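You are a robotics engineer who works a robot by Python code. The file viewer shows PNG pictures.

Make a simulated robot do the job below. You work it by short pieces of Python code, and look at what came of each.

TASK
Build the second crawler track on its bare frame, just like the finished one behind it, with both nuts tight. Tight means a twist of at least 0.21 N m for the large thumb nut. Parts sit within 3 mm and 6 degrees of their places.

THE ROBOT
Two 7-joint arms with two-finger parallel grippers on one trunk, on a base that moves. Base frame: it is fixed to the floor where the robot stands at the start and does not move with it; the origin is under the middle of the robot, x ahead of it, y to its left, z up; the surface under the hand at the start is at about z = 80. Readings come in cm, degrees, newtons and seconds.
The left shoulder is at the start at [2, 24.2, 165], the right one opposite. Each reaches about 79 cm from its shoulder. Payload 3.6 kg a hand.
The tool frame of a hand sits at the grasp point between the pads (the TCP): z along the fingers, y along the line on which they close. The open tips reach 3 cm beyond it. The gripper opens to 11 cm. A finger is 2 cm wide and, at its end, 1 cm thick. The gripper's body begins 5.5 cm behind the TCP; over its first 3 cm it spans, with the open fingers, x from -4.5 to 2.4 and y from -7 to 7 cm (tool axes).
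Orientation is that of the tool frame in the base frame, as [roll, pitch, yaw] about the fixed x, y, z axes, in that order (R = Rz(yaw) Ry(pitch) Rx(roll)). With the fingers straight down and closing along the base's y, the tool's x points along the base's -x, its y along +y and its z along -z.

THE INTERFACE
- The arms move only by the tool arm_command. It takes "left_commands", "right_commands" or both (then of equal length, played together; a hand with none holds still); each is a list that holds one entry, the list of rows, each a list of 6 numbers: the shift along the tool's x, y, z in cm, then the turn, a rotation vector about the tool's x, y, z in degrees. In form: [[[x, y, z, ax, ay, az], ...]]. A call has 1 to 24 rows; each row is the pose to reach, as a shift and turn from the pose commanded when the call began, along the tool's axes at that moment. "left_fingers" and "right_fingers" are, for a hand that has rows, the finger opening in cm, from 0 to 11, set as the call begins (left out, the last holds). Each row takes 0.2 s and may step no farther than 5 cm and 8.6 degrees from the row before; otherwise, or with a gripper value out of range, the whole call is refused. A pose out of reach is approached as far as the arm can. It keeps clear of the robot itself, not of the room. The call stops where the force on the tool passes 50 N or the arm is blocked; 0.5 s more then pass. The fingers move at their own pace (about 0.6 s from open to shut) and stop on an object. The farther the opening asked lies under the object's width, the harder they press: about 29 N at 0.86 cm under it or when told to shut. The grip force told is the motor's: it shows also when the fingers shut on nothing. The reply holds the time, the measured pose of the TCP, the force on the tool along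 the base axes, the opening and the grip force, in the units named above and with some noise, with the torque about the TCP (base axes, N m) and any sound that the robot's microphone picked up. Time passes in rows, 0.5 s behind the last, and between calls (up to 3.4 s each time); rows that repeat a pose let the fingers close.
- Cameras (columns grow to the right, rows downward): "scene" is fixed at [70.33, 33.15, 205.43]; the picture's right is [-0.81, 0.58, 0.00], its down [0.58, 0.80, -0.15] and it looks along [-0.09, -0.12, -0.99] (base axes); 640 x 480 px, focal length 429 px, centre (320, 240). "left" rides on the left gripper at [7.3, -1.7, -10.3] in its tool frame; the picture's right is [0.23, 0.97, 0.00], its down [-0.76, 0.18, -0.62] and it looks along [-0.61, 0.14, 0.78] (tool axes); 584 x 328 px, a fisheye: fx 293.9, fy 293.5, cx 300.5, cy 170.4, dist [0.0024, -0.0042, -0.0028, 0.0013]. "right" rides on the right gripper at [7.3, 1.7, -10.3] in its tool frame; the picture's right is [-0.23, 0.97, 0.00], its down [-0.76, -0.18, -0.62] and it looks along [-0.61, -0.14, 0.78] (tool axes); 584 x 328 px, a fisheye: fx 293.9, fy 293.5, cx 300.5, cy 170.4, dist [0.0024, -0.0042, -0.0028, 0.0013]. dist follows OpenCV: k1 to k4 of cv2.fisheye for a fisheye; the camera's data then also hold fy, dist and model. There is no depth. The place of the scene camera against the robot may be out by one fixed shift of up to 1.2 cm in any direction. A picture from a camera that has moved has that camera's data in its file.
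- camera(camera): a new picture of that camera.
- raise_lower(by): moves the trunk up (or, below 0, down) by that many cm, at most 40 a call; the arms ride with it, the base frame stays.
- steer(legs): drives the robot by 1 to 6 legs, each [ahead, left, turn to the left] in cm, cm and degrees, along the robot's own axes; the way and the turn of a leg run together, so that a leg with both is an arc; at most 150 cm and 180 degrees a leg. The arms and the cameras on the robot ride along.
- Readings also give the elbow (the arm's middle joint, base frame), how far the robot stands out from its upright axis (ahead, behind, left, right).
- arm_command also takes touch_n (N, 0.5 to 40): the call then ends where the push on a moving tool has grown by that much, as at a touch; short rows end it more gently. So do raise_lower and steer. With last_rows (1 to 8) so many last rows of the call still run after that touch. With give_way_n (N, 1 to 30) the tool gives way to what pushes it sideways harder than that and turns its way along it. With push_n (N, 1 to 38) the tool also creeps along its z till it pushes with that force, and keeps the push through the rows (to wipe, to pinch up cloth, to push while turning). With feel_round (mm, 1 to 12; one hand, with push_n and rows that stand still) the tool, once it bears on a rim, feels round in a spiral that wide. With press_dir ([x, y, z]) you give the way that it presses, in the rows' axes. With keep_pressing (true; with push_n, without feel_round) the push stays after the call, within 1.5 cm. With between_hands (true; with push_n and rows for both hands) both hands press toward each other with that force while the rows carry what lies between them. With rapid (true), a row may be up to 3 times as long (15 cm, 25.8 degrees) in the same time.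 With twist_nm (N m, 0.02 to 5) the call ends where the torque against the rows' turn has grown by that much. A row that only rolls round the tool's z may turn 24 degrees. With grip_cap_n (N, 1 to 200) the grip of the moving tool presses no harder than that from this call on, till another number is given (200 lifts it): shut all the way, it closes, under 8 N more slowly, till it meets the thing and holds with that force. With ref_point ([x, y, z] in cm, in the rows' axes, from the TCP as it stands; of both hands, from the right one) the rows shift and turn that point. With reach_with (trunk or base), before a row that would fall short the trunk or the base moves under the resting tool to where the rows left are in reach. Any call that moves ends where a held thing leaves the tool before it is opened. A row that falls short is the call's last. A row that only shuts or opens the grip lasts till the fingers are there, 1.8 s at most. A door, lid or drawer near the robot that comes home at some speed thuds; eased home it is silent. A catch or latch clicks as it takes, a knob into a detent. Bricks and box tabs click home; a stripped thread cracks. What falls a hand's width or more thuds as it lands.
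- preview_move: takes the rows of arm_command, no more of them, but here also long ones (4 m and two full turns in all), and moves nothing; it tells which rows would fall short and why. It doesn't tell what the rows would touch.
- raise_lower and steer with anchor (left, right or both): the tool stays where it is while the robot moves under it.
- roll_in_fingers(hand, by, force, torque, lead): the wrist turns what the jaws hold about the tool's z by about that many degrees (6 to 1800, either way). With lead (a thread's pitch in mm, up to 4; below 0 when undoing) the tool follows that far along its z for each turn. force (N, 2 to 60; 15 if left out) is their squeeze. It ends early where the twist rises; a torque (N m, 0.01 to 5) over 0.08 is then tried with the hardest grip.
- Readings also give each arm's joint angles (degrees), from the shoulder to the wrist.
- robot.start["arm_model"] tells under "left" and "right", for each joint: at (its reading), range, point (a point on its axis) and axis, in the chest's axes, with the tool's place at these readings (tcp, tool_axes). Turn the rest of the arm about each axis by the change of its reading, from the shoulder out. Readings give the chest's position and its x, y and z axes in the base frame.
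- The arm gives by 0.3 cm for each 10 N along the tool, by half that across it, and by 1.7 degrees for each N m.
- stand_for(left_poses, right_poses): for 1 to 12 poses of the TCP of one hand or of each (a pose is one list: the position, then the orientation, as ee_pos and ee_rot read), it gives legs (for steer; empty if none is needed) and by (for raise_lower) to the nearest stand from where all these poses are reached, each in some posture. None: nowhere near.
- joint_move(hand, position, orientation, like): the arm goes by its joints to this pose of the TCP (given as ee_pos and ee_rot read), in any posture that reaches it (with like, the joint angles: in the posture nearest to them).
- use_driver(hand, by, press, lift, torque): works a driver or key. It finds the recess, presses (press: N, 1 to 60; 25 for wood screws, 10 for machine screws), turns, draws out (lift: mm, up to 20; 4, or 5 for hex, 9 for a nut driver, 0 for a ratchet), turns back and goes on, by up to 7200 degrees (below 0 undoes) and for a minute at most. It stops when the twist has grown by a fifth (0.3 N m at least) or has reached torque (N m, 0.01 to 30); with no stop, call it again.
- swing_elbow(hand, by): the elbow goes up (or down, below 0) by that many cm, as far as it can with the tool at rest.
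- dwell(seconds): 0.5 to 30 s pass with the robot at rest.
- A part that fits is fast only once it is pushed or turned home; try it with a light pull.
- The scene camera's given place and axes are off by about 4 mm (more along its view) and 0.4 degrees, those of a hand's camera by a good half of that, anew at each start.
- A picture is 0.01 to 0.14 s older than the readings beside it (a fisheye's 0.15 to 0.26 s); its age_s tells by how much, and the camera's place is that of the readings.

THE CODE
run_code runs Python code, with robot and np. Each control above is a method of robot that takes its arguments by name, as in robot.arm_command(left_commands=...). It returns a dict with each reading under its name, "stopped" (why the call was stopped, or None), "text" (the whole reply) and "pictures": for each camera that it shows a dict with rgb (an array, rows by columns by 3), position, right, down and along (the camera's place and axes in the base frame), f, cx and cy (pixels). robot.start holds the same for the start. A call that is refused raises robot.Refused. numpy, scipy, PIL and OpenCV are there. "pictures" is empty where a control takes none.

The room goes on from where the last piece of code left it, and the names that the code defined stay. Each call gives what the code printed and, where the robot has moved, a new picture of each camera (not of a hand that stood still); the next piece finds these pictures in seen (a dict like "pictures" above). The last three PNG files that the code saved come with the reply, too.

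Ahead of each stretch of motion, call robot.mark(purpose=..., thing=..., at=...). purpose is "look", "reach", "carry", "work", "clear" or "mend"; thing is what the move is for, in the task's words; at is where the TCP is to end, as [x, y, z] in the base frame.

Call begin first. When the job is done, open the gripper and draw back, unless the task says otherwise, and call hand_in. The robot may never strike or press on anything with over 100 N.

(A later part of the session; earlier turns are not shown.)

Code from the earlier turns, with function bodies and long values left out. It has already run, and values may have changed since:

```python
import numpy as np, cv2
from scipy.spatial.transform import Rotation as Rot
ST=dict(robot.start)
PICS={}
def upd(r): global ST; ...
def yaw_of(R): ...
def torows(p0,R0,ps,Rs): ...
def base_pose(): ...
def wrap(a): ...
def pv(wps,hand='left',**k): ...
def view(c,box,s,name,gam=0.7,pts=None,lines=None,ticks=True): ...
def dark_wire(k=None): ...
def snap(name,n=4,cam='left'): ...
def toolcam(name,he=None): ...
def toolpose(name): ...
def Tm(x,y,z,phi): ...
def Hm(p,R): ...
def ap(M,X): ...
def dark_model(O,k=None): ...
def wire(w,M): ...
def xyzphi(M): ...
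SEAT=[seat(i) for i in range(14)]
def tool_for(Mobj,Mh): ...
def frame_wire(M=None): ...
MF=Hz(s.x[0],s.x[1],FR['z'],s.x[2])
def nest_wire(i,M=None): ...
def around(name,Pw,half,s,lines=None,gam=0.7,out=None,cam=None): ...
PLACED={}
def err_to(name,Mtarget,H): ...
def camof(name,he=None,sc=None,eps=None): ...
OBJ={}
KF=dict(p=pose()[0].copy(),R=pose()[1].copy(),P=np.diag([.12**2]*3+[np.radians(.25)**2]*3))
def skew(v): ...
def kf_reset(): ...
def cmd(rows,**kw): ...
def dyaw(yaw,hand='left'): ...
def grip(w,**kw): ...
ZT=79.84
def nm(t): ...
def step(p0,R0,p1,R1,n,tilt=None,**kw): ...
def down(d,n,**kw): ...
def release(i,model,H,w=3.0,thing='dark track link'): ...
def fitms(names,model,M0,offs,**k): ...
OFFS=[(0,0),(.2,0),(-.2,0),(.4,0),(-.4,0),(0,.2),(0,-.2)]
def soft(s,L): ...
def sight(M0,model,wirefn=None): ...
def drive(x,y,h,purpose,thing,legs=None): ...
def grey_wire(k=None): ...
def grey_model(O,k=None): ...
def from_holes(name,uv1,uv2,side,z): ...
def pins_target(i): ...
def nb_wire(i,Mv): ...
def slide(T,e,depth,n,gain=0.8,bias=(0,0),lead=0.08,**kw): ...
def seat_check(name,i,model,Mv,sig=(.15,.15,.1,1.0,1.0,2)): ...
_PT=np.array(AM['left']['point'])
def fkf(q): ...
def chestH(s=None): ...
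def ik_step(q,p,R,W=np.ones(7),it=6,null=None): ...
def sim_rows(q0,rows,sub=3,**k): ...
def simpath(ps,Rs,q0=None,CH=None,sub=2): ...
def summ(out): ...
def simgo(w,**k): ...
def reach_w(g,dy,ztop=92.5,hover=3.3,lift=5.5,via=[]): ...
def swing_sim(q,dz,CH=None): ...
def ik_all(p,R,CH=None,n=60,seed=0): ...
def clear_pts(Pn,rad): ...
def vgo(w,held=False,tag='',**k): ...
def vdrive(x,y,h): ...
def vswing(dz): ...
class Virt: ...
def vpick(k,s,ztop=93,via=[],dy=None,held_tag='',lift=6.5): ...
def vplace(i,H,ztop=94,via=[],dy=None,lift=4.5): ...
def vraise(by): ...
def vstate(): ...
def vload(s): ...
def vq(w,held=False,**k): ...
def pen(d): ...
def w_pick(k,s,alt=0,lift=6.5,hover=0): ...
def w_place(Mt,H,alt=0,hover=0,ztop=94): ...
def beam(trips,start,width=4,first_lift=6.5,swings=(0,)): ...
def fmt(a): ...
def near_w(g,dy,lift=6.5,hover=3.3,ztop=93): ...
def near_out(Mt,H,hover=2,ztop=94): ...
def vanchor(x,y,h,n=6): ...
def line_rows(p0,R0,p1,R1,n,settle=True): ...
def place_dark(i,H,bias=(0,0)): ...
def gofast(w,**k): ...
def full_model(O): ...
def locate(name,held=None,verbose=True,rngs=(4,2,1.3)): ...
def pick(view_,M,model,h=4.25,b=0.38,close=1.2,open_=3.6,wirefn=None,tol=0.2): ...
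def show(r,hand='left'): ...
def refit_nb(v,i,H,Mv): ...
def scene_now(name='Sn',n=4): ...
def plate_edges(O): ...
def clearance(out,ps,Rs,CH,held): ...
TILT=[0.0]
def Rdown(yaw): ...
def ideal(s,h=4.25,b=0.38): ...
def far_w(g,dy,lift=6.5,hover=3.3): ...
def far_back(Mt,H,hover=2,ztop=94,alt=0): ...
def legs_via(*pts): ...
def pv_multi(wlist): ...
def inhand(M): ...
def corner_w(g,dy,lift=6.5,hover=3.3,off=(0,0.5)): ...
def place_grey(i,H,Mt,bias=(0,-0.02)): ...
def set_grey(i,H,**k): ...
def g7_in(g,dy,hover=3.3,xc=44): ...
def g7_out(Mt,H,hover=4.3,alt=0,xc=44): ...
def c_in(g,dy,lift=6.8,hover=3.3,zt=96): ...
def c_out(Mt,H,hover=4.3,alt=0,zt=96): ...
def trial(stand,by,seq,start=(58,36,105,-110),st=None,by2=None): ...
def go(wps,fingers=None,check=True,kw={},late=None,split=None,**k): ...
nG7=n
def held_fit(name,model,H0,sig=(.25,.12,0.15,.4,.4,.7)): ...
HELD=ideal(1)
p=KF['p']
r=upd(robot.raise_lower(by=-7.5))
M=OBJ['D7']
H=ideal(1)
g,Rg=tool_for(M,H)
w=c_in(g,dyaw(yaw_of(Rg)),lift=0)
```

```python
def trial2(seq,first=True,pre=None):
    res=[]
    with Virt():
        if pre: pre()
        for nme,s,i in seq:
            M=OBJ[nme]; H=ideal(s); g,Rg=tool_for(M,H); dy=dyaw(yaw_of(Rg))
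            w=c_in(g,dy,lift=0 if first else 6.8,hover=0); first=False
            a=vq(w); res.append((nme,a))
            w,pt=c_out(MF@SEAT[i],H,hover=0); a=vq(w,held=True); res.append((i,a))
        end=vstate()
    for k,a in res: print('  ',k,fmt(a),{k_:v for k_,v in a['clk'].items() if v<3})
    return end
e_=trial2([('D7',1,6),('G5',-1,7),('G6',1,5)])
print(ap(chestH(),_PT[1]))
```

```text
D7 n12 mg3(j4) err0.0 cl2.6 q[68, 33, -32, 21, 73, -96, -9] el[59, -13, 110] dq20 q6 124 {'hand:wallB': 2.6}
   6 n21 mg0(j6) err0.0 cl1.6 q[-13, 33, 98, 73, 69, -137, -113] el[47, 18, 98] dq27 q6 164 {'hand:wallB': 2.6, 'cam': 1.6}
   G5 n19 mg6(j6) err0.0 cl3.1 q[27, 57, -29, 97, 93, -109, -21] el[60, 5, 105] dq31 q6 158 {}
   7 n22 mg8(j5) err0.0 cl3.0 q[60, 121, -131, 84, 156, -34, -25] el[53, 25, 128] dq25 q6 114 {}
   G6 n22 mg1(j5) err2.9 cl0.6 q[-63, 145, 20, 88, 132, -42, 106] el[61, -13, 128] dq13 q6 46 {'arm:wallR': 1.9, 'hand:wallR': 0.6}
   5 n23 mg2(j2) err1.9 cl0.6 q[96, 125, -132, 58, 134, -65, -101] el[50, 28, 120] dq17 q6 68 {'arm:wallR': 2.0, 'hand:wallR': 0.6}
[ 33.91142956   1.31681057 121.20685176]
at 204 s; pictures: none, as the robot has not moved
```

```python
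for dz in (-2,-5,-8,2):
    print(dz); e_=trial2([('D7',1,6),('G5',-1,7),('G6',1,5)],pre=lambda: vswing(dz))
```

```text
-2
  swing -2.3 [ 41. 114. -65. 116. 115. -66.  16.]
   D7 n12 mg3(j4) err0.0 cl2.6 q[69, 35, -43, 21, 83, -94, -8] el[60, -13, 110] dq15 q6 116 {'hand:wallB': 2.6}
   6 n21 mg10(j4) err0.0 cl2.6 q[84, 126, -130, 73, 133, -54, -126] el[50, 28, 123] dq22 q6 119 {'hand:wallB': 2.6}
   G5 n19 mg13(j2) err0.0 cl3.1 q[29, 58, -31, 97, 94, -107, -21] el[61, 5, 106] dq15 q6 112 {}
   7 n22 mg10(j5) err0.0 cl3.0 q[61, 122, -131, 84, 154, -34, -24] el[52, 26, 128] dq20 q6 112 {}
   G6 n22 mg2(j5) err2.9 cl0.6 q[-63, 145, 20, 88, 132, -42, 106] el[61, -13, 128] dq13 q6 47 {'arm:wallR': 1.9, 'hand:wallR': 0.6}
   5 n23 mg2(j2) err1.9 cl0.6 q[96, 125, -132, 58, 134, -65, -101] el[50, 28, 120] dq17 q6 68 {'arm:wallR': 2.0, 'hand:wallR': 0.6}
-5
  swing -5.2 [ 57. 112. -76. 116. 113. -75.  20.]
   D7 n12 mg3(j4) err0.0 cl2.6 q[72, 36, -59, 21, 96, -91, -8] el[60, -13, 111] dq15 q6 106 {'hand:wallB': 2.6}
   6 n21 mg10(j4) err0.0 cl2.6 q[93, 130, -127, 73, 124, -62, -120] el[48, 29, 121] dq16 q6 107 {'hand:wallB': 2.6}
   G5 n19 mg11(j2) err0.0 cl3.1 q[47, 66, -59, 97, 97, -91, -23] el[63, 5, 111] dq9 q6 99 {}
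   7 n22 mg12(j2) err0.0 cl3.0 q[73, 127, -130, 84, 136, -42, -9] el[49, 28, 127] dq8 q6 99 {}
   G6 n22 mg3(j2) err2.9 cl0.6 q[-63, 144, 21, 88, 131, -42, 106] el[61, -13, 128] dq12 q6 48 {'arm:wallR': 1.9, 'hand:wallR': 0.6}
   5 n23 mg2(j2) err1.9 cl0.6 q[96, 125, -132, 58, 134, -65, -101] el[50, 28, 119] dq18 q6 68 {'arm:wallR': 2.0, 'hand:wallR': 0.6}
-8
  swing -8.1 [ 74. 111. -87. 116. 113. -83.  23.]
   D7 n12 mg3(j4) err0.0 cl2.6 q[75, 37, -76, 21, 109, -87, -9] el[60, -13, 112] dq15 q6 98 {'hand:wallB': 2.6}
   6 n21 mg8(j2) err0.0 cl2.6 q[105, 136, -121, 73, 113, -76, -113] el[45, 30, 117] dq16 q6 98 {'hand:wallB': 2.6}
   G5 n19 mg8(j2) err0.0 cl3.1 q[66, 69, -84, 97, 99, -81, -24] el[64, 4, 114] dq9 q6 93 {}
   7 n22 mg7(j2) err0.0 cl3.0 q[90, 136, -126, 84, 118, -59, 5] el[45, 31, 122] dq7 q6 92 {}
   G6 n22 mg7(j2) err0.0 cl0.6 q[52, 46, -53, 81, 94, -105, 128] el[61, -5, 106] dq10 q6 114 {'arm:wallR': 1.5, 'hand:wallR': 0.6}
   5 n23 mg13(j2) err0.0 cl0.6 q[101, 127, -129, 58, 129, -69, -98] el[49, 28, 118] dq17 q6 114 {'arm:wallR': 1.6, 'hand:wallR': 0.6}
2
  swing 2.0 [ 19. 120. -54. 116. 119. -52.   9.]
   D7 n12 mg3(j1) err8.6 cl2.6 q[-63, 129, 23, 71, 141, -57, -3] el[64, -5, 126] dq30 q6 79 {'hand:wallB': 2.6}
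   6 n21 mg2(j5) err7.9 cl2.6 q[79, 123, -131, 73, 140, -50, -131] el[51, 27, 124] dq21 q6 62 {'hand:wallB': 2.6}
   G5 n19 mg0(j1) err0.0 cl3.1 q[-66, 124, 28, 97, 110, -49, -32] el[65, -3, 124] dq28 q6 73 {}
   7 n22 mg3(j1) err0.0 cl0.1 q[-24, 25, 92, 84, 84, -137, 17] el[41, 21, 98] dq51 q6 145 {'cam': 0.1}
   G6 n22 mg1(j2) err2.9 cl-0.2 q[-62, 146, 19, 89, 133, -41, 105] el[61, -13, 128] dq23 q6 151 {'arm:wallR': 1.9, 'hand:wallR': 0.6, 'cam': -0.2}
   5 n23 mg1(j2) err2.0 cl0.6 q[96, 125, -132, 58, 135, -65, -101] el[50, 28, 120] dq16 q6 68 {'arm:wallR': 2.0, 'hand:wallR': 0.6}
at 204 s; pictures: none, as the robot has not moved
```

```python
M=OBJ['D7']; H=ideal(1); g,Rg=tool_for(M,H)
robot.mark(purpose='reach',thing='dark track link',at=[round(float(a),1) for a in g])
r=upd(robot.swing_elbow(hand='left',by=-8)); kf_reset(); show(r)
e_=trial2([('D7',1,6),('G5',-1,7),('G6',1,5)])
```

```text
t=205.3 stop:  | pos [69.97, -1.84, 95.42] rot [179.9, -0.1, 111.2] F [0.3, 0.9, 0.3] T [-0.02, 0.0, 0.0] w 2.89 gf 0.1 q [70, 111, -85, 116, 113, -81, 22] el [57, 22, 125]
   D7 n12 mg4(j4) err0.0 cl2.6 q[74, 38, -72, 22, 106, -88, -8] el[60, -13, 111] dq15 q6 100 {'hand:wallB': 2.6}
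   6 n21 mg9(j2) err0.0 cl2.6 q[102, 135, -122, 73, 115, -73, -115] el[46, 30, 118] dq16 q6 101 {'hand:wallB': 2.6}
   G5 n19 mg8(j2) err0.0 cl3.1 q[62, 69, -79, 97, 99, -83, -24] el[64, 4, 114] dq9 q6 94 {}
   7 n22 mg8(j2) err0.0 cl3.0 q[85, 134, -127, 84, 121, -55, 2] el[46, 30, 123] dq7 q6 94 {}
   G6 n22 mg9(j2) err0.0 cl0.6 q[47, 43, -43, 82, 92, -112, 128] el[59, -5, 104] dq13 q6 121 {'arm:bucket': 2.5, 'arm:wallR': 1.5, 'hand:wallR': 0.6}
   5 n23 mg14(j2) err0.0 cl0.6 q[98, 126, -131, 58, 132, -67, -100] el[50, 28, 119] dq22 q6 122 {'arm:wallR': 1.6, 'hand:wallR': 0.6}
at 205 s; pictures: scene
```

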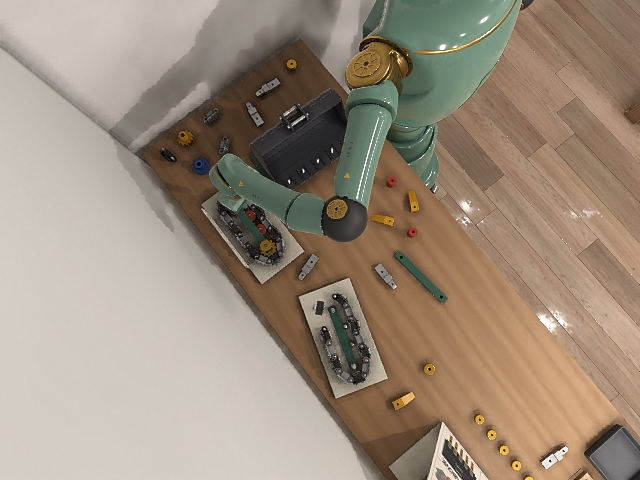

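```python
ys=np.linspace(-36,40,40); back=np.stack([88.4-0.0443*(ys+36),ys,np.full(40,ZT)],1)
xs=np.linspace(26.65,88.4,40); right=np.stack([xs,-39.07+0.0443*(xs-26.65),np.full(40,ZT)],1)
view(camof('m1'),(0,0,584,328),2,'a.png',gam=0.7,lines=[back,right])
view(camof(nG7),(0,0,584,328),2,'b.png',gam=0.7,lines=[back,right])
view(camof('S7'),(120,20,340,220),4,'c.png',gam=0.7,lines=[back,right])
```

```text
at 205 s; pictures: a.png, b.png, c.png
```

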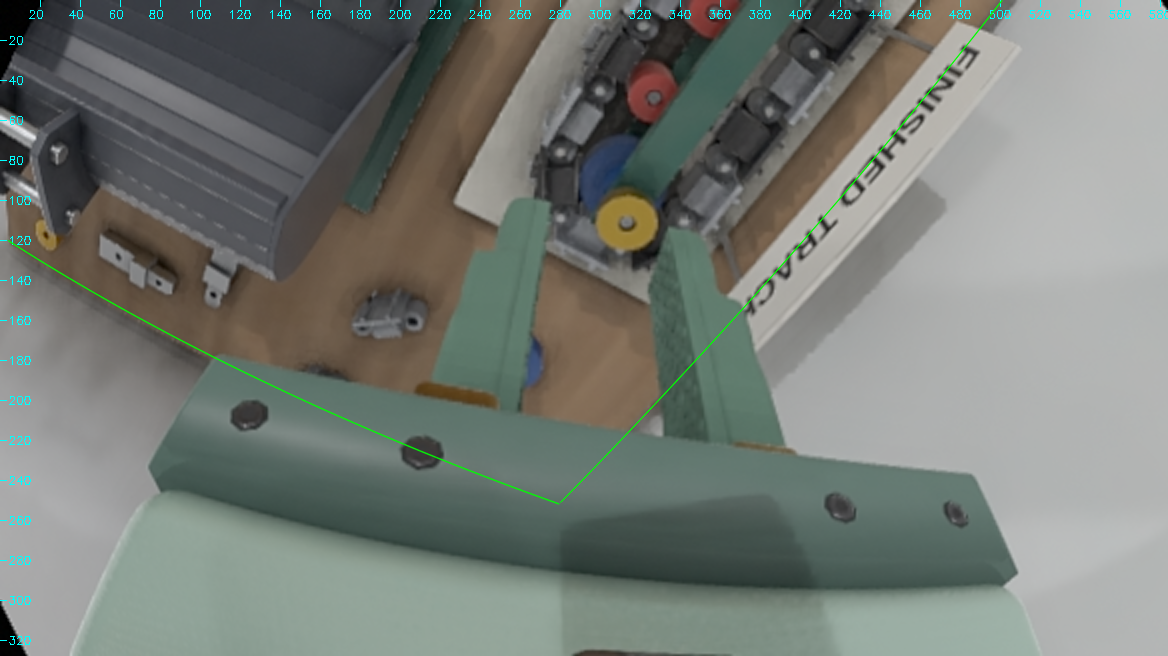

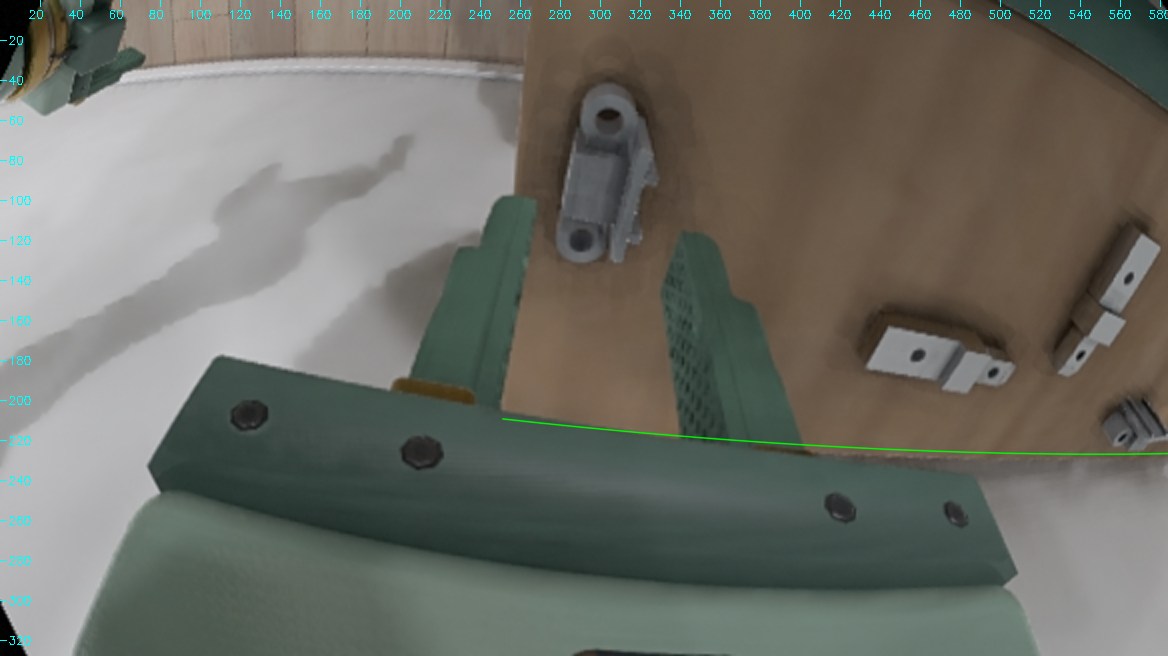

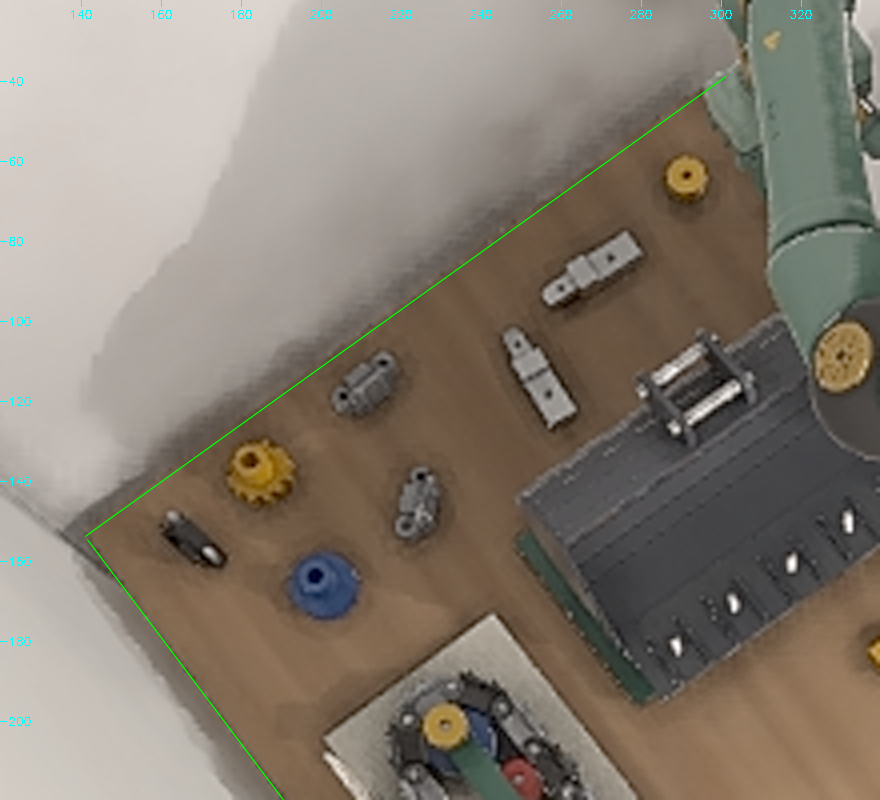

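```python
M=OBJ['D7']; H=ideal(1); g,Rg=tool_for(M,H); dy=dyaw(yaw_of(Rg))
w=[[72,-12,95.5,dy*.5],[78.6,-26.5,92,dy],[g[0]-0.4,g[1]+0.3,g[2]+4.8,dy],[g[0]-0.3,g[1]+0.2,g[2]+3.3,dy]]
with Virt(): a=vq(w); print(fmt(a),a['clk'])
r=go(w,fingers=3.6)
n,M,info=sight(OBJ['D7'],dark_model,dark_wire); nD7=n
```

```text
n11 mg19(j4) err0.0 cl2.9 q[75, 45, -73, 37, 108, -94, 2] el[62, -9, 113] dq14 q6 98 {'arm:wallB': 3.9, 'hand:wallR': 3.9, 'hand:wallB': 2.9}
t=208.0 stop:  | pos [81.5, -29.82, 87.37] rot [-180.0, 0.0, 101.1] F [0.1, 0.8, 0.0] T [0.02, 0.02, 0.01] w 3.6 gf 0.1 q [75, 46, -74, 38, 108, -93, 2] el [62, -9, 113]
   rows 12 innov [-0.01  0.09 -0.08  0.   -0.    0.15]
seen [ 81.92 -30.76  79.89  11.17] {'n': 86, 'nvis': 107, 'med': 0.35, 'inl': 60, 'dx': [0.26, 0.37, -0.01, 0.02, 0.04, 0.22]}
at 208 s; pictures: scene, left, c.png
```

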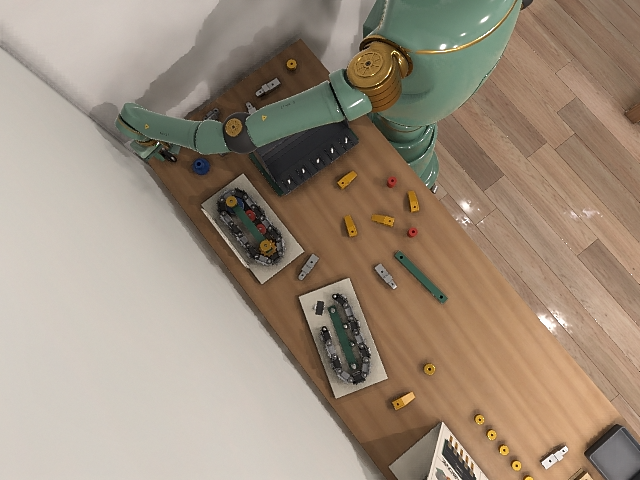

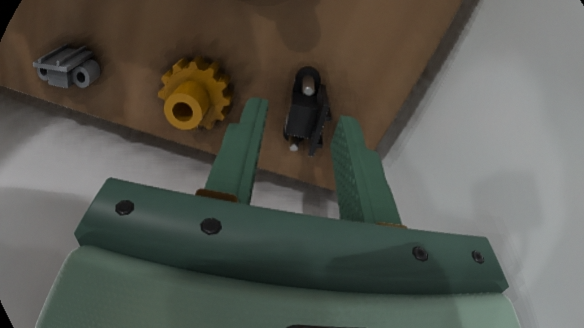

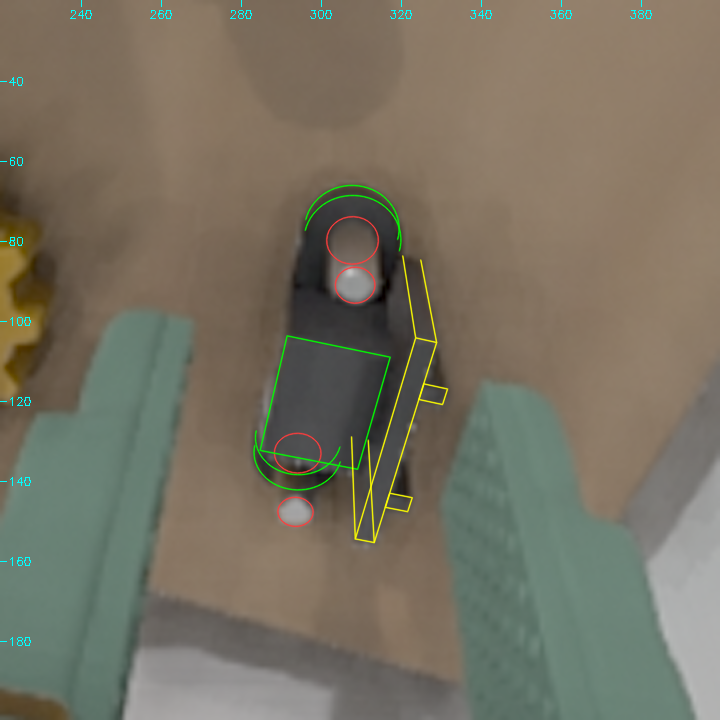

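```python
p0,R0=toolpose(n); print(p0,KF['p'])
for h,off in ((4.25,0),(4.4,0),(4.4,-0.4),(4.6,-0.4)):
    H=ideal(1,h); H[0,3]=off; p1,R1=tool_for(Tm(*M[:3,3],xyzphi(M)[3]),H); t=KF['p']+p1-p0
    with Virt(): a=vq([[*t,0]]); 
    print(h,off,t.round(2),fmt(a),a['clk'],pv([[*t,0]]))
view(camof(n),(0,0,584,328),2,'a.png',gam=0.7,lines=[back,right])
```

```text
[ 81.49365182 -29.83792786  87.35875662] [ 81.51873754 -29.85519328  87.39786994]
4.25 0 [ 82.32 -30.71  84.18] n2 mg0(j4) err0.7 cl2.1 q[74, 36, -72, 18, 106, -88, -10] el[60, -14, 112] dq14 q6 90 {'arm:wallR': 3.6, 'arm:wallB': 3.5, 'hand:wallR': 3.1, 'hand:wallB': 2.1} (3, 'left hand would fall short: row 2, 3 (row 2: the arm is stretched; short by 0.5 cm and 0.0 degrees; the last pose is in reach with the trunk moved by -10.0 cm; with reach_with the robot looks for a place from which the rows are in reach)')
4.4 0 [ 82.32 -30.71  84.33] n2 mg-7(j4) err0.7 cl2.1 q[75, 32, -71, 11, 105, -88, -14] el[59, -15, 112] dq14 q6 90 {'arm:wallR': 3.5, 'arm:wallB': 3.5, 'hand:wallR': 3.1, 'hand:wallB': 2.1} (3, 'left hand would fall short: row 2, 3 (row 2: the arm is stretched; short by 0.4 cm and 0.0 degrees; the last pose is in reach with the trunk moved by -10.0 cm; with reach_with the robot looks for a place from which the rows are in reach)')
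4.4 -0.4 [ 82.24 -30.31  84.33] n2 mg-4(j4) err0.3 cl2.2 q[75, 34, -73, 14, 107, -88, -13] el[59, -14, 112] dq12 q6 90 {'arm:wallR': 3.8, 'arm:wallB': 3.5, 'hand:wallR': 3.5, 'hand:wallB': 2.2} (3, 'every row is in reach')
4.6 -0.4 [ 82.24 -30.31  84.53] n2 mg-3(j4) err0.3 cl2.2 q[75, 35, -73, 15, 107, -88, -12] el[59, -14, 112] dq11 q6 91 {'arm:wallR': 3.8, 'arm:wallB': 3.4, 'hand:wallR': 3.5, 'hand:wallB': 2.2} (3, 'every row is in reach')
at 208 s; pictures: scene, a.png
```

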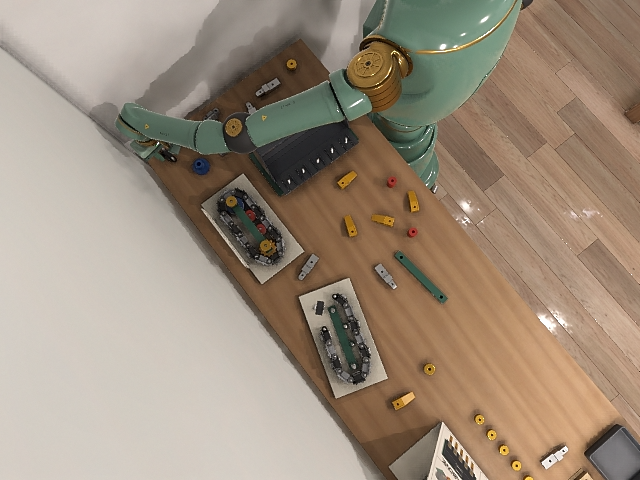

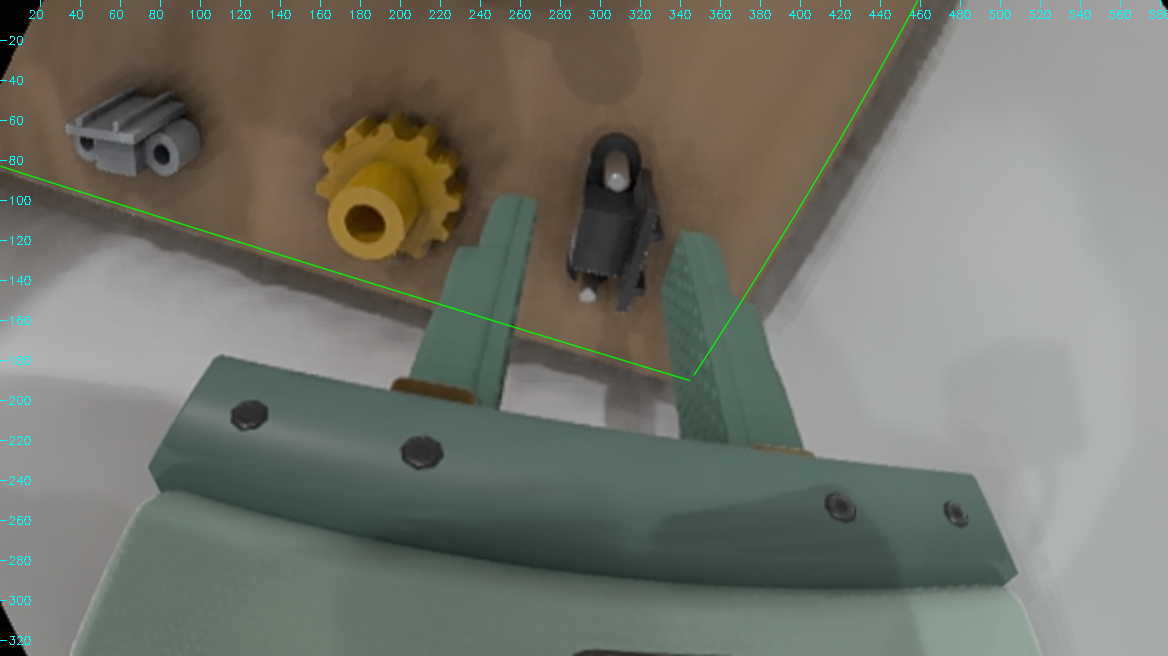

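```python
TILT[0]=-4
H=ideal(1,4.25); p1,R1=tool_for(Tm(*M[:3,3],xyzphi(M)[3]),H); t=KF['p']+p1-p0
print(t.round(2),pv([[*t,0]]), inhand(H))
with Virt():
    a=vq([[*t,0]]); print(fmt(a),a['clk'])
    w,pt=c_out(MF@SEAT[6],H,hover=0); a=vq(w,held=True); print(fmt(a),a['clk'])
    TILT[0]=0
    e_=trial2([('G5',-1,7),('G6',1,5)],first=False)
TILT[0]=-4
```

```text
[ 82.28 -30.54  84.17] (3, 'every row is in reach') (array([ 0.  , -0.38,  4.25]), array([0., 0., 0.]))
n2 mg5(j4) err0.0 cl2.2 q[73, 39, -72, 23, 107, -84, -11] el[60, -12, 112] dq7 q6 88 {'arm:wallB': 3.4, 'hand:wallR': 3.7, 'hand:wallB': 2.2}
n21 mg11(j4) err0.0 cl2.2 q[103, 132, -124, 67, 123, -76, -119] el[47, 30, 118] dq16 q6 94 {'arm:wallB': 3.4, 'hand:model': 3.0, 'hand:wallR': 3.8, 'hand:wallB': 2.2}
   G5 n19 mg10(j2) err0.0 cl3.1 q[61, 68, -78, 96, 98, -83, -24] el[64, 4, 114] dq10 q6 92 {}
   7 n22 mg9(j2) err0.0 cl3.0 q[84, 133, -128, 84, 123, -53, 1] el[46, 30, 124] dq7 q6 93 {}
   G6 n22 mg10(j2) err0.0 cl0.6 q[46, 42, -41, 81, 90, -113, 128] el[59, -5, 104] dq14 q6 122 {'arm:bucket': 2.4, 'arm:wallR': 1.5, 'hand:wallR': 0.6}
   5 n23 mg14(j2) err0.0 cl0.6 q[97, 125, -132, 57, 134, -66, -101] el[50, 28, 119] dq25 q6 123 {'arm:bucket': 2.8, 'arm:wallR': 1.6, 'hand:wallR': 0.6}
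at 208 s; pictures: scene
```

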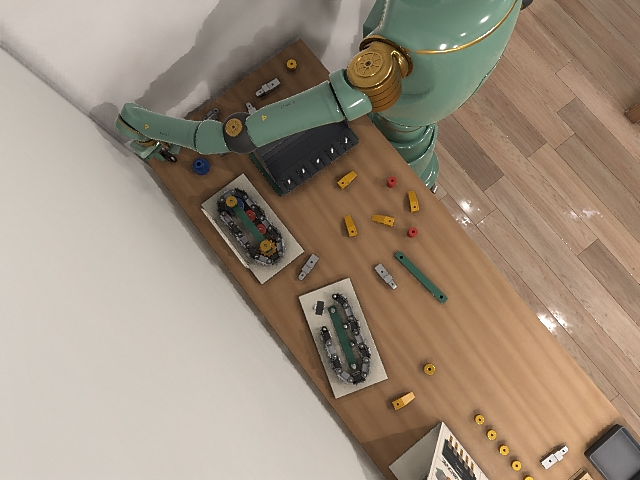

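```python
def dip(dp,Rn,fl=(0.55,0.92,1,1,1),fv=(0.14,0.4,0.75,0.96,1),**kw):
    p0,R0=KF['p'].copy(),KF['R'].copy(); rv=Rot.from_matrix(R0.T@Rn).as_rotvec()
    ps=[p0+np.r_[dp[:2]*a,dp[2]*b] for a,b in zip(fl,fv)]; Rs=[R0@Rot.from_rotvec(rv*a).as_matrix() for a in fl]
    r=cmd(torows(p0,R0,ps,Rs),**kw); show(r); return r
def pick(view_,M,model,h=4.25,b=0.38,close=1.2,open_=3.6,wirefn=None,tol=0.22,kw={}):
    p0,R0=toolpose(view_); s=np.sign((R0.T@M[:3,1])[1]); H=ideal(s,h,b)
    Mu=Tm(*M[:3,3],xyzphi(M)[3]); p1,R1=tool_for(Mu,H)
    dy=wrap(yaw_of(R1)-yaw_of(R0)); r=dip(p1-(p0+0.45*(KF['p']-p0)),Rdown(yaw_of(KF['R'])+dy),left_fingers=open_,**kw)
    if r['stopped']: raise RuntimeError('stopped')
    for it in range(2):
        n=nm('g'); snap(n); Ht=Hm(*toolpose(n))
        M2,info=fitms(n,model,Mu,OFFS,sig=(.3,.3,0.12,.2,.2,3),rngs=(3,2,1.2)); H2=np.linalg.inv(Ht)@M2
        o,rv=inhand(H2); print('before closing',o,rv,info['n'],info['med'],info['inl'])
        if (abs(o[0])<tol and abs(o[1]-inhand(H)[0][1])<0.4 and abs(rv[2])<3) or it: break
        p0,R0=toolpose(n); p1,R1=tool_for(Tm(*M2[:3,3],xyzphi(M2)[3]),H); step(p0,R0,p0+0.65*(p1-p0),R1,1)
    r=grip(close); n=nm('h'); snap(n,6)
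    H0=H.copy(); H0[0,3]=H2[0,3]; H0[2,3]=H2[2,3]
    H3=held_fit(n,model,H0)
    view(toolcam(n),(240,50,370,190),4,'a.png',gam=0.55,lines=wire((wirefn or dark_wire)(),H3))
    H0[:3,3]=H3[:3,3]; print('HELD',inhand(H0))
    return H0
HELD=pick(nD7,M,dark_model)
```

```text
t=209.2 stop:  | pos [82.3, -30.47, 84.13] rot [-179.8, 3.8, 101.2] F [0.6, 0.4, 0.0] T [0.0, -0.04, -0.02] w 3.6 gf 0.1 q [73, 40, -71, 26, 106, -84, -9] el [61, -11, 111]
before closing [-0.06 -0.66  4.51] [-0.2 -0.1 -0.4] 82 0.32 60
t=209.8 stop:  | pos [82.28, -30.51, 84.14] rot [179.7, 4.1, 101.2] F [0.1, -0.2, 0.7] T [0.03, 0.02, 0.02] w 2.28 gf 28.6 q [72, 41, -72, 28, 106, -84, -8] el [61, -11, 111]
held (array([-0.02, -0.37,  4.35]), array([-0.2, -0. ,  0.2])) {'n': 62, 'nvis': 96, 'med': 0.36, 'inl': 43, 'dx': [0.16, 0.01, 0.01, 0.23, -0.0, -0.18]}
HELD (array([-0.02, -0.37,  4.35]), array([0., 0., 0.]))
at 210 s; pictures: scene, left, a.png
```

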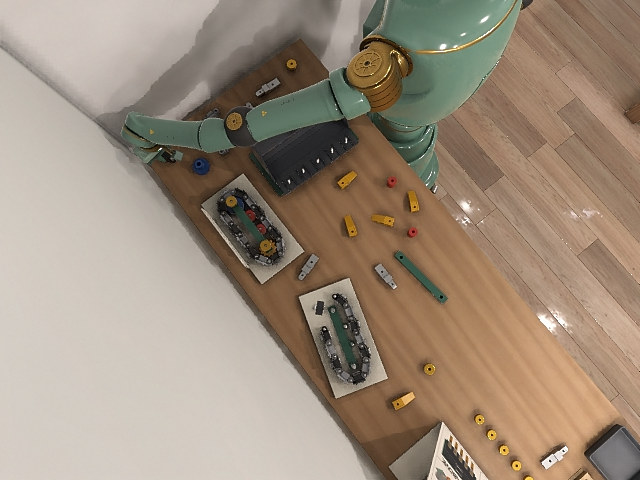

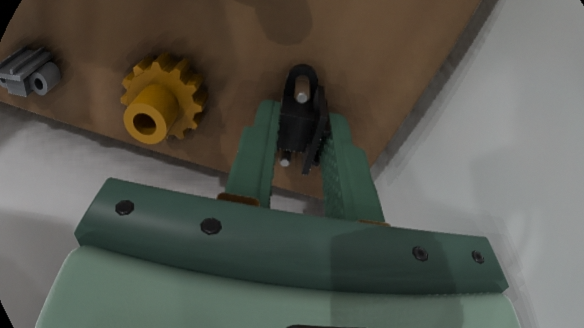

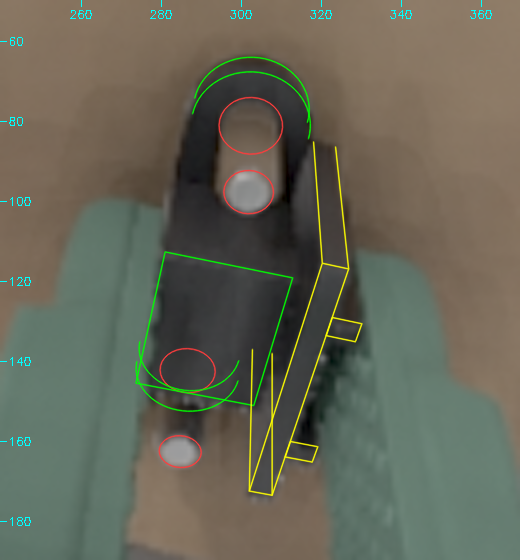

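```python
nSp=[nD7,[k for k in PICS][-1]]; print(nSp)
w,pt=c_out(MF@SEAT[6],HELD,hover=2)
with Virt(): a=vq(w,held=True); print(fmt(a),a['clk'])
robot.mark(purpose='carry',thing='dark track link',at=[round(float(a),1) for a in pt])
w[-2][2]=pt[2]+5.2
r=go(w)
v=nm('p'); snap(v); H3=held_fit(v,dark_model,HELD); Mv=locate(v,(HELD,dark_model)); print(err_to(v,Mv@SEAT[6],HELD))
view(camof(v),(200,0,420,200),4,'b.png',gam=0.55,lines=frame_wire(Mv)+nest_wire(3,Mv))
```

```text
['c86', 'h88']
n21 mg11(j4) err0.0 cl2.2 q[99, 133, -120, 69, 124, -78, -117] el[47, 30, 119] dq16 q6 94 {'arm:wallB': 3.4, 'hand:model': 3.0, 'hand:wallR': 3.8, 'hand:wallB': 2.2}
t=214.6 stop:  | pos [71.2, 33.24, 87.26] rot [179.8, 4.1, 45.3] F [-0.5, 0.4, -1.1] T [0.02, 0.01, -0.01] w 2.28 gf 29.3 q [102, 134, -118, 70, 122, -81, -116] el [46, 30, 118]
   rows 22 innov [-0.13  0.11 -0.13 -0.21 -0.07  0.28]
held (array([ 0.02, -0.42,  4.21]), array([0.1, 0. , 0.5])) {'n': 66, 'nvis': 96, 'med': 0.29, 'inl': 53, 'dx': [-0.24, -0.05, -0.02, -0.1, 0.03, -0.53]}
frame 30 27 [-0.03, -0.05, 0.03] | with links 164 122 0.31 [-0.02, 0.04, 0.0]
(array([-0.06, -0.18,  1.9 ]), array([ 0.2, -0.2,  0.2]))
at 215 s; pictures: scene, left, b.png
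```

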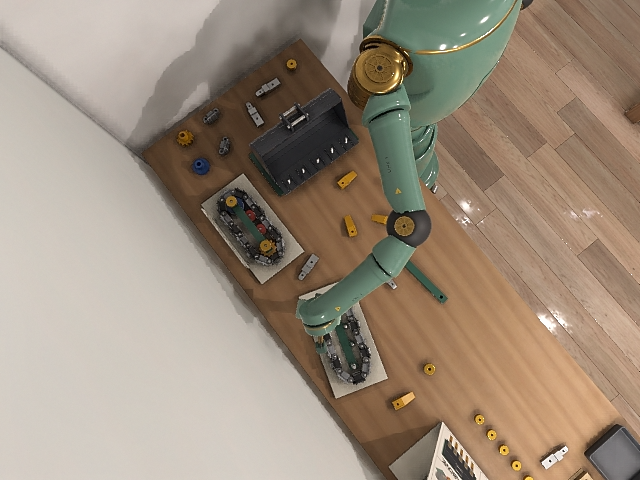

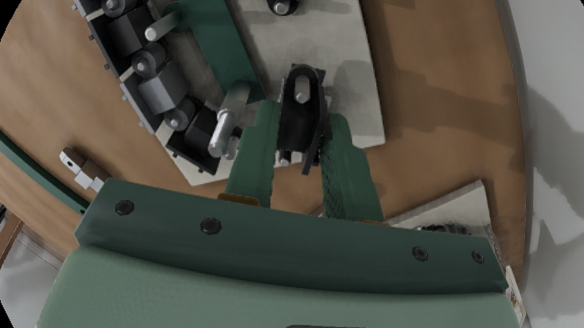

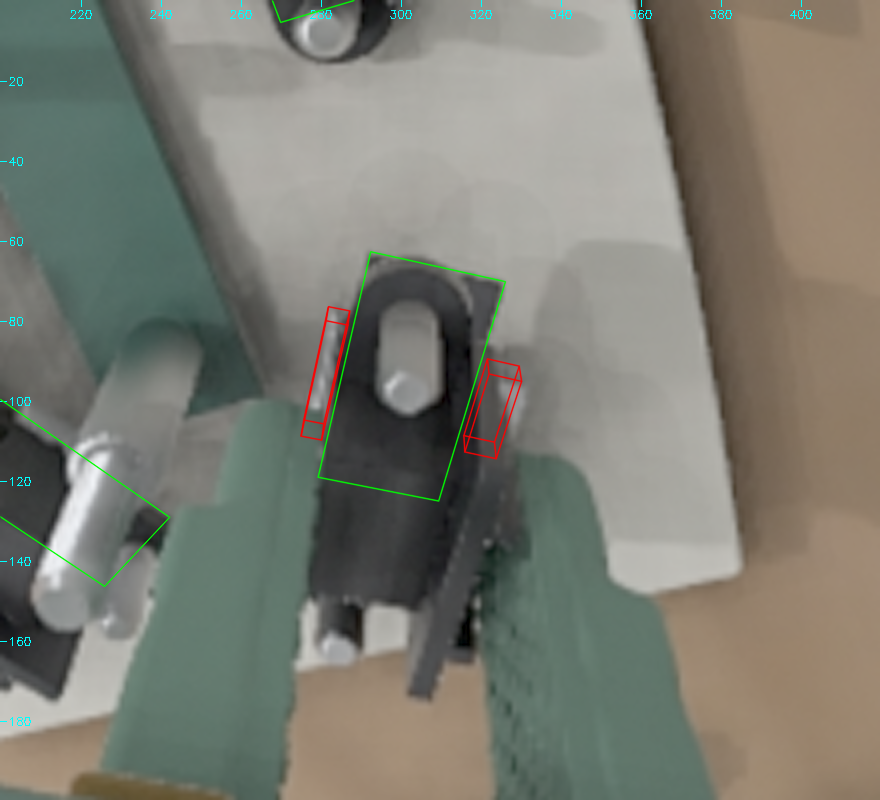

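```python
HELD[:3,3]=0.35*HELD[:3,3]+0.65*H3[:3,3]
v,Mv,T,e=place_dark(6,HELD)
```

```text
frame 30 26 [-0.02, -0.05, 0.03] | with links 164 125 0.34 [-0.03, 0.04, -0.0]
err (array([-0.09, -0.22,  1.99]), array([ 0.2, -0.2,  0.2]))
t=215.5 stop:  | pos [71.36, 33.15, 86.18] rot [179.6, 4.1, 44.8] F [0.9, -0.1, -0.7] T [0.0, -0.03, 0.01] w 2.28 gf 29.0 q [104, 134, -120, 68, 121, -80, -117] el [46, 30, 117]
frame 24 22 [-0.01, 0.04, -0.13] | with links 162 126 0.28 [-0.06, 0.04, -0.04]
err (array([-0.03,  0.04,  1.04]), array([ 0.3, -0.2, -0.3]))
t=217.0 stop: stopped in row 5 (left hand): the force on the tool changed  | pos [71.28, 33.14, 85.35] rot [179.9, 3.9, 45.3] F [-0.9, 2.4, 1.8] T [0.07, -0.01, 0.0] w 2.28 gf 28.5 q [105, 134, -122, 68, 120, -79, -117] el [46, 30, 117]
frame 25 21 [0.11, 0.02, 0.01] | with links 155 117 0.37 [-0.04, 0.02, -0.02]
err (array([0.04, 0.03, 0.1 ]), array([ 0.1, -0. ,  0.2]))
at 217 s; pictures: scene, left, b.png
```

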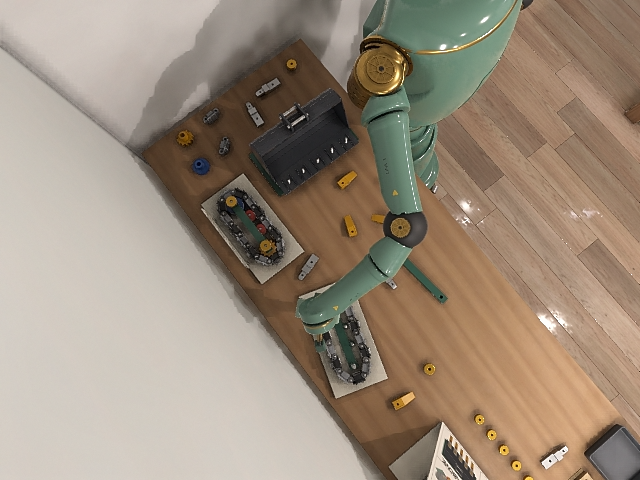

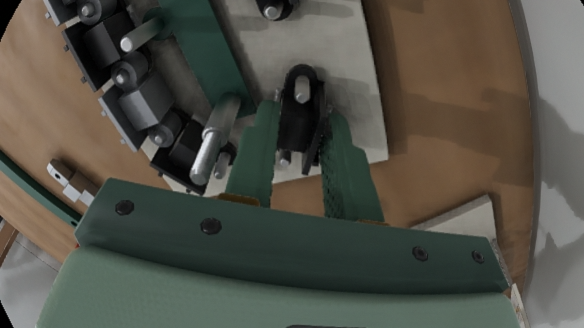

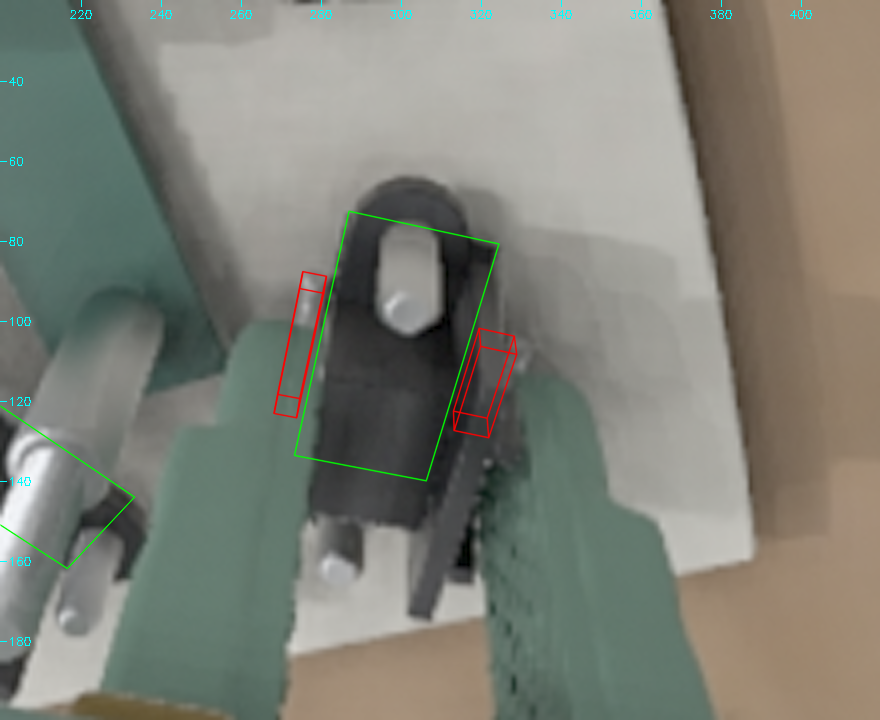

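```python
n,Mv=release(6,dark_model,HELD,w=2.9)
view(camof(n),(200,20,420,200),4,'b.png',gam=0.55,lines=wire(dark_wire(),Mv@PLACED[6][0])+nest_wire(3,Mv))
Mt=pins_target(7); Mt=pins_target(5)
```

```text
t=217.5 stop:  | pos [71.28, 32.7, 85.34] rot [-180.0, 3.9, 44.7] F [0.6, 0.0, -0.2] T [-0.01, 0.03, 0.02] w 2.88 gf 0.0 q [105, 134, -122, 68, 120, -79, -116] el [46, 30, 117]
seat 6 [0.08 0.07 0.08] [ 0.9 -0.4 -0.4] 68 0.34 48
pins [[-1.99, 0.07], [2.06, -0.03]] apart 4.06
pins [[-2.02, 0.03], [2.09, 0.02]] apart 4.1
at 218 s; pictures: scene, left, b.png
```

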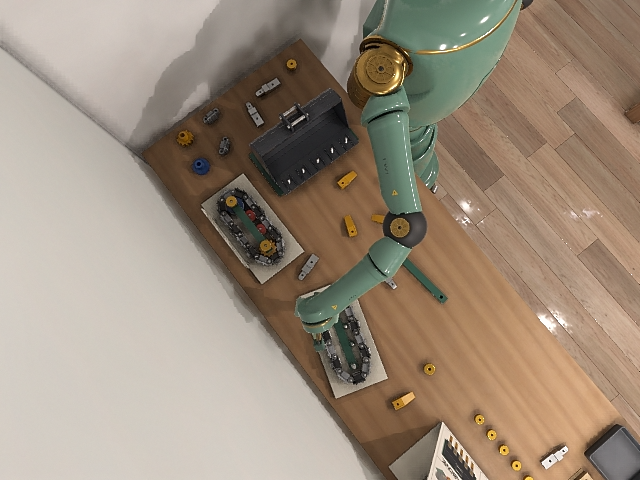

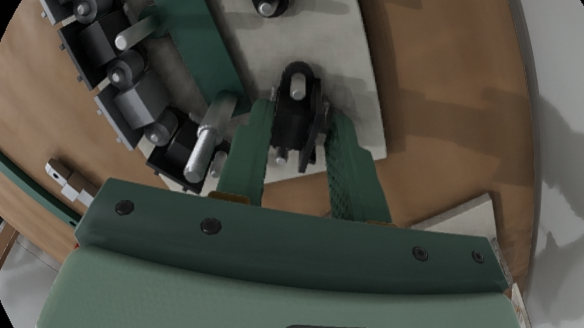

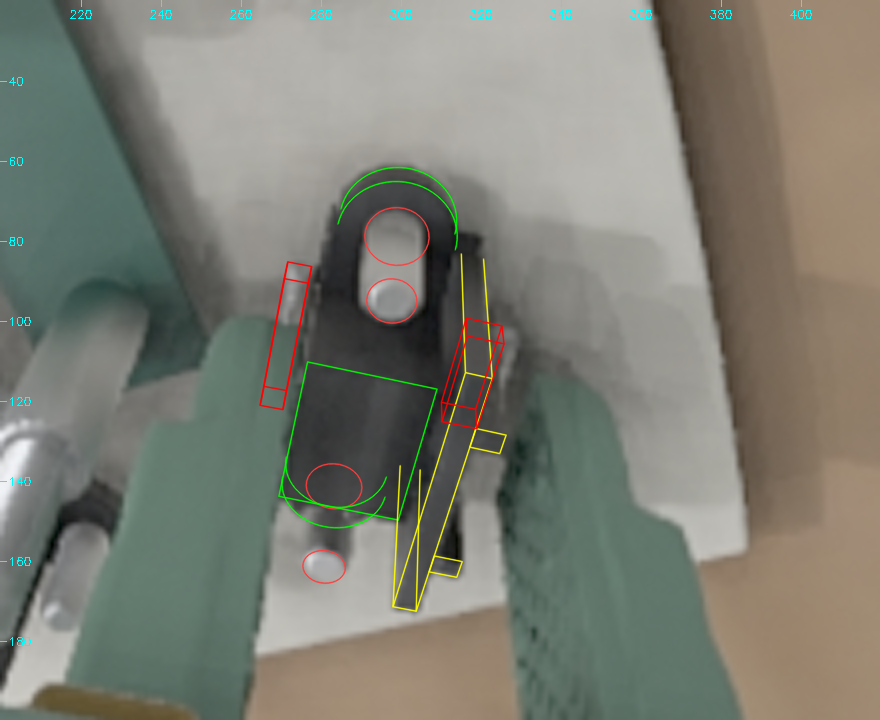

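```python
offs=[(a,b) for a in (-.6,0,.6) for b in (-.6,0,.6)]
for k,nn_ in (('G5','m1'),('G6','c86'),('G6','h88')):
    M,info=fitms(nn_,grey_model,OBJ[k],offs,sig=(1,1,0.08,.2,.2,8),rngs=(4,2.5,1.5)); print(k,nn_,xyzphi(M),info)
    around(nn_,M[:3,3]+[0,0,1.5],40,6,lines=wire(grey_wire(),M),out={'m1':'a.png','c86':'b.png','h88':'c.png'}[nn_])
```

```text
G5 m1 [ 66.43 -23.42  79.83 130.13] {'n': 112, 'nvis': 141, 'med': 0.28, 'inl': 91, 'dx': [-0.2, -0.09, -0.01, 0.03, 0.0, -0.71]}
G6 c86 [ 64.67 -33.51  79.79  96.76] {'n': 127, 'nvis': 134, 'med': 0.3, 'inl': 103, 'dx': [-0.17, 0.03, -0.05, 0.13, -0.17, 0.34]}
G6 h88 [ 64.45 -33.5   79.91  96.86] {'n': 99, 'nvis': 129, 'med': 0.33, 'inl': 83, 'dx': [0.22, 0.06, 0.07, 0.12, 0.08, 0.43]}
at 218 s; pictures: a.png, b.png, c.png
```

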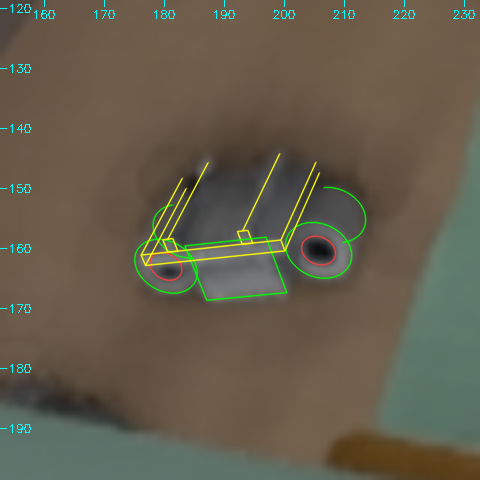

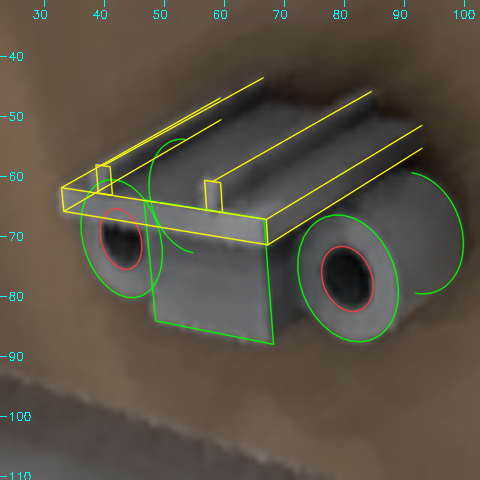

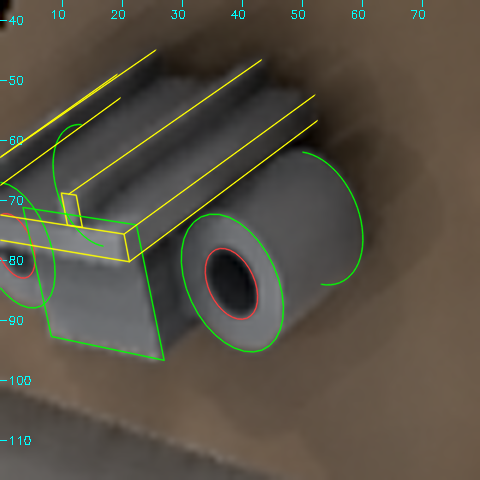

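```python
OBJ['G5']=Tm(66.45,-23.4,79.84,130.2); OBJ['G6']=Tm(64.55,-33.5,79.84,96.8)
TILT[0]=0
M=OBJ['G5']; H=ideal(-1); g,Rg=tool_for(M,H); dy=dyaw(yaw_of(Rg)); w=c_in(g,dy)
with Virt(): a=vq(w); print(fmt(a),a['clk'])
robot.mark(purpose='reach',thing='grey track link',at=[round(float(a),1) for a in g])
r=go(w)
n,M,info=sight(OBJ['G5'],grey_model,grey_wire); nG5=n
```

```text
n19 mg9(j2) err0.0 cl2.8 q[68, 71, -81, 100, 103, -87, -22] el[65, 4, 115] dq10 q6 92 {'hand:bucket': 2.8, 'hand:bback': 3.3}
t=221.8 stop:  | pos [66.26, -23.27, 87.37] rot [-179.8, -0.1, 40.0] F [-0.1, -0.5, -0.2] T [0.01, -0.02, 0.01] w 2.88 gf 0.1 q [70, 71, -83, 100, 103, -87, -22] el [65, 4, 115]
   rows 20 innov [ 0.06 -0.16 -0.02  0.22  0.05 -0.2 ]
seen [ 66.59 -23.32  79.72 129.88] {'n': 134, 'nvis': 155, 'med': 0.35, 'inl': 100, 'dx': [0.16, -0.03, -0.12, 0.12, -0.12, -0.32]}
at 222 s; pictures: scene, left, c.png
```

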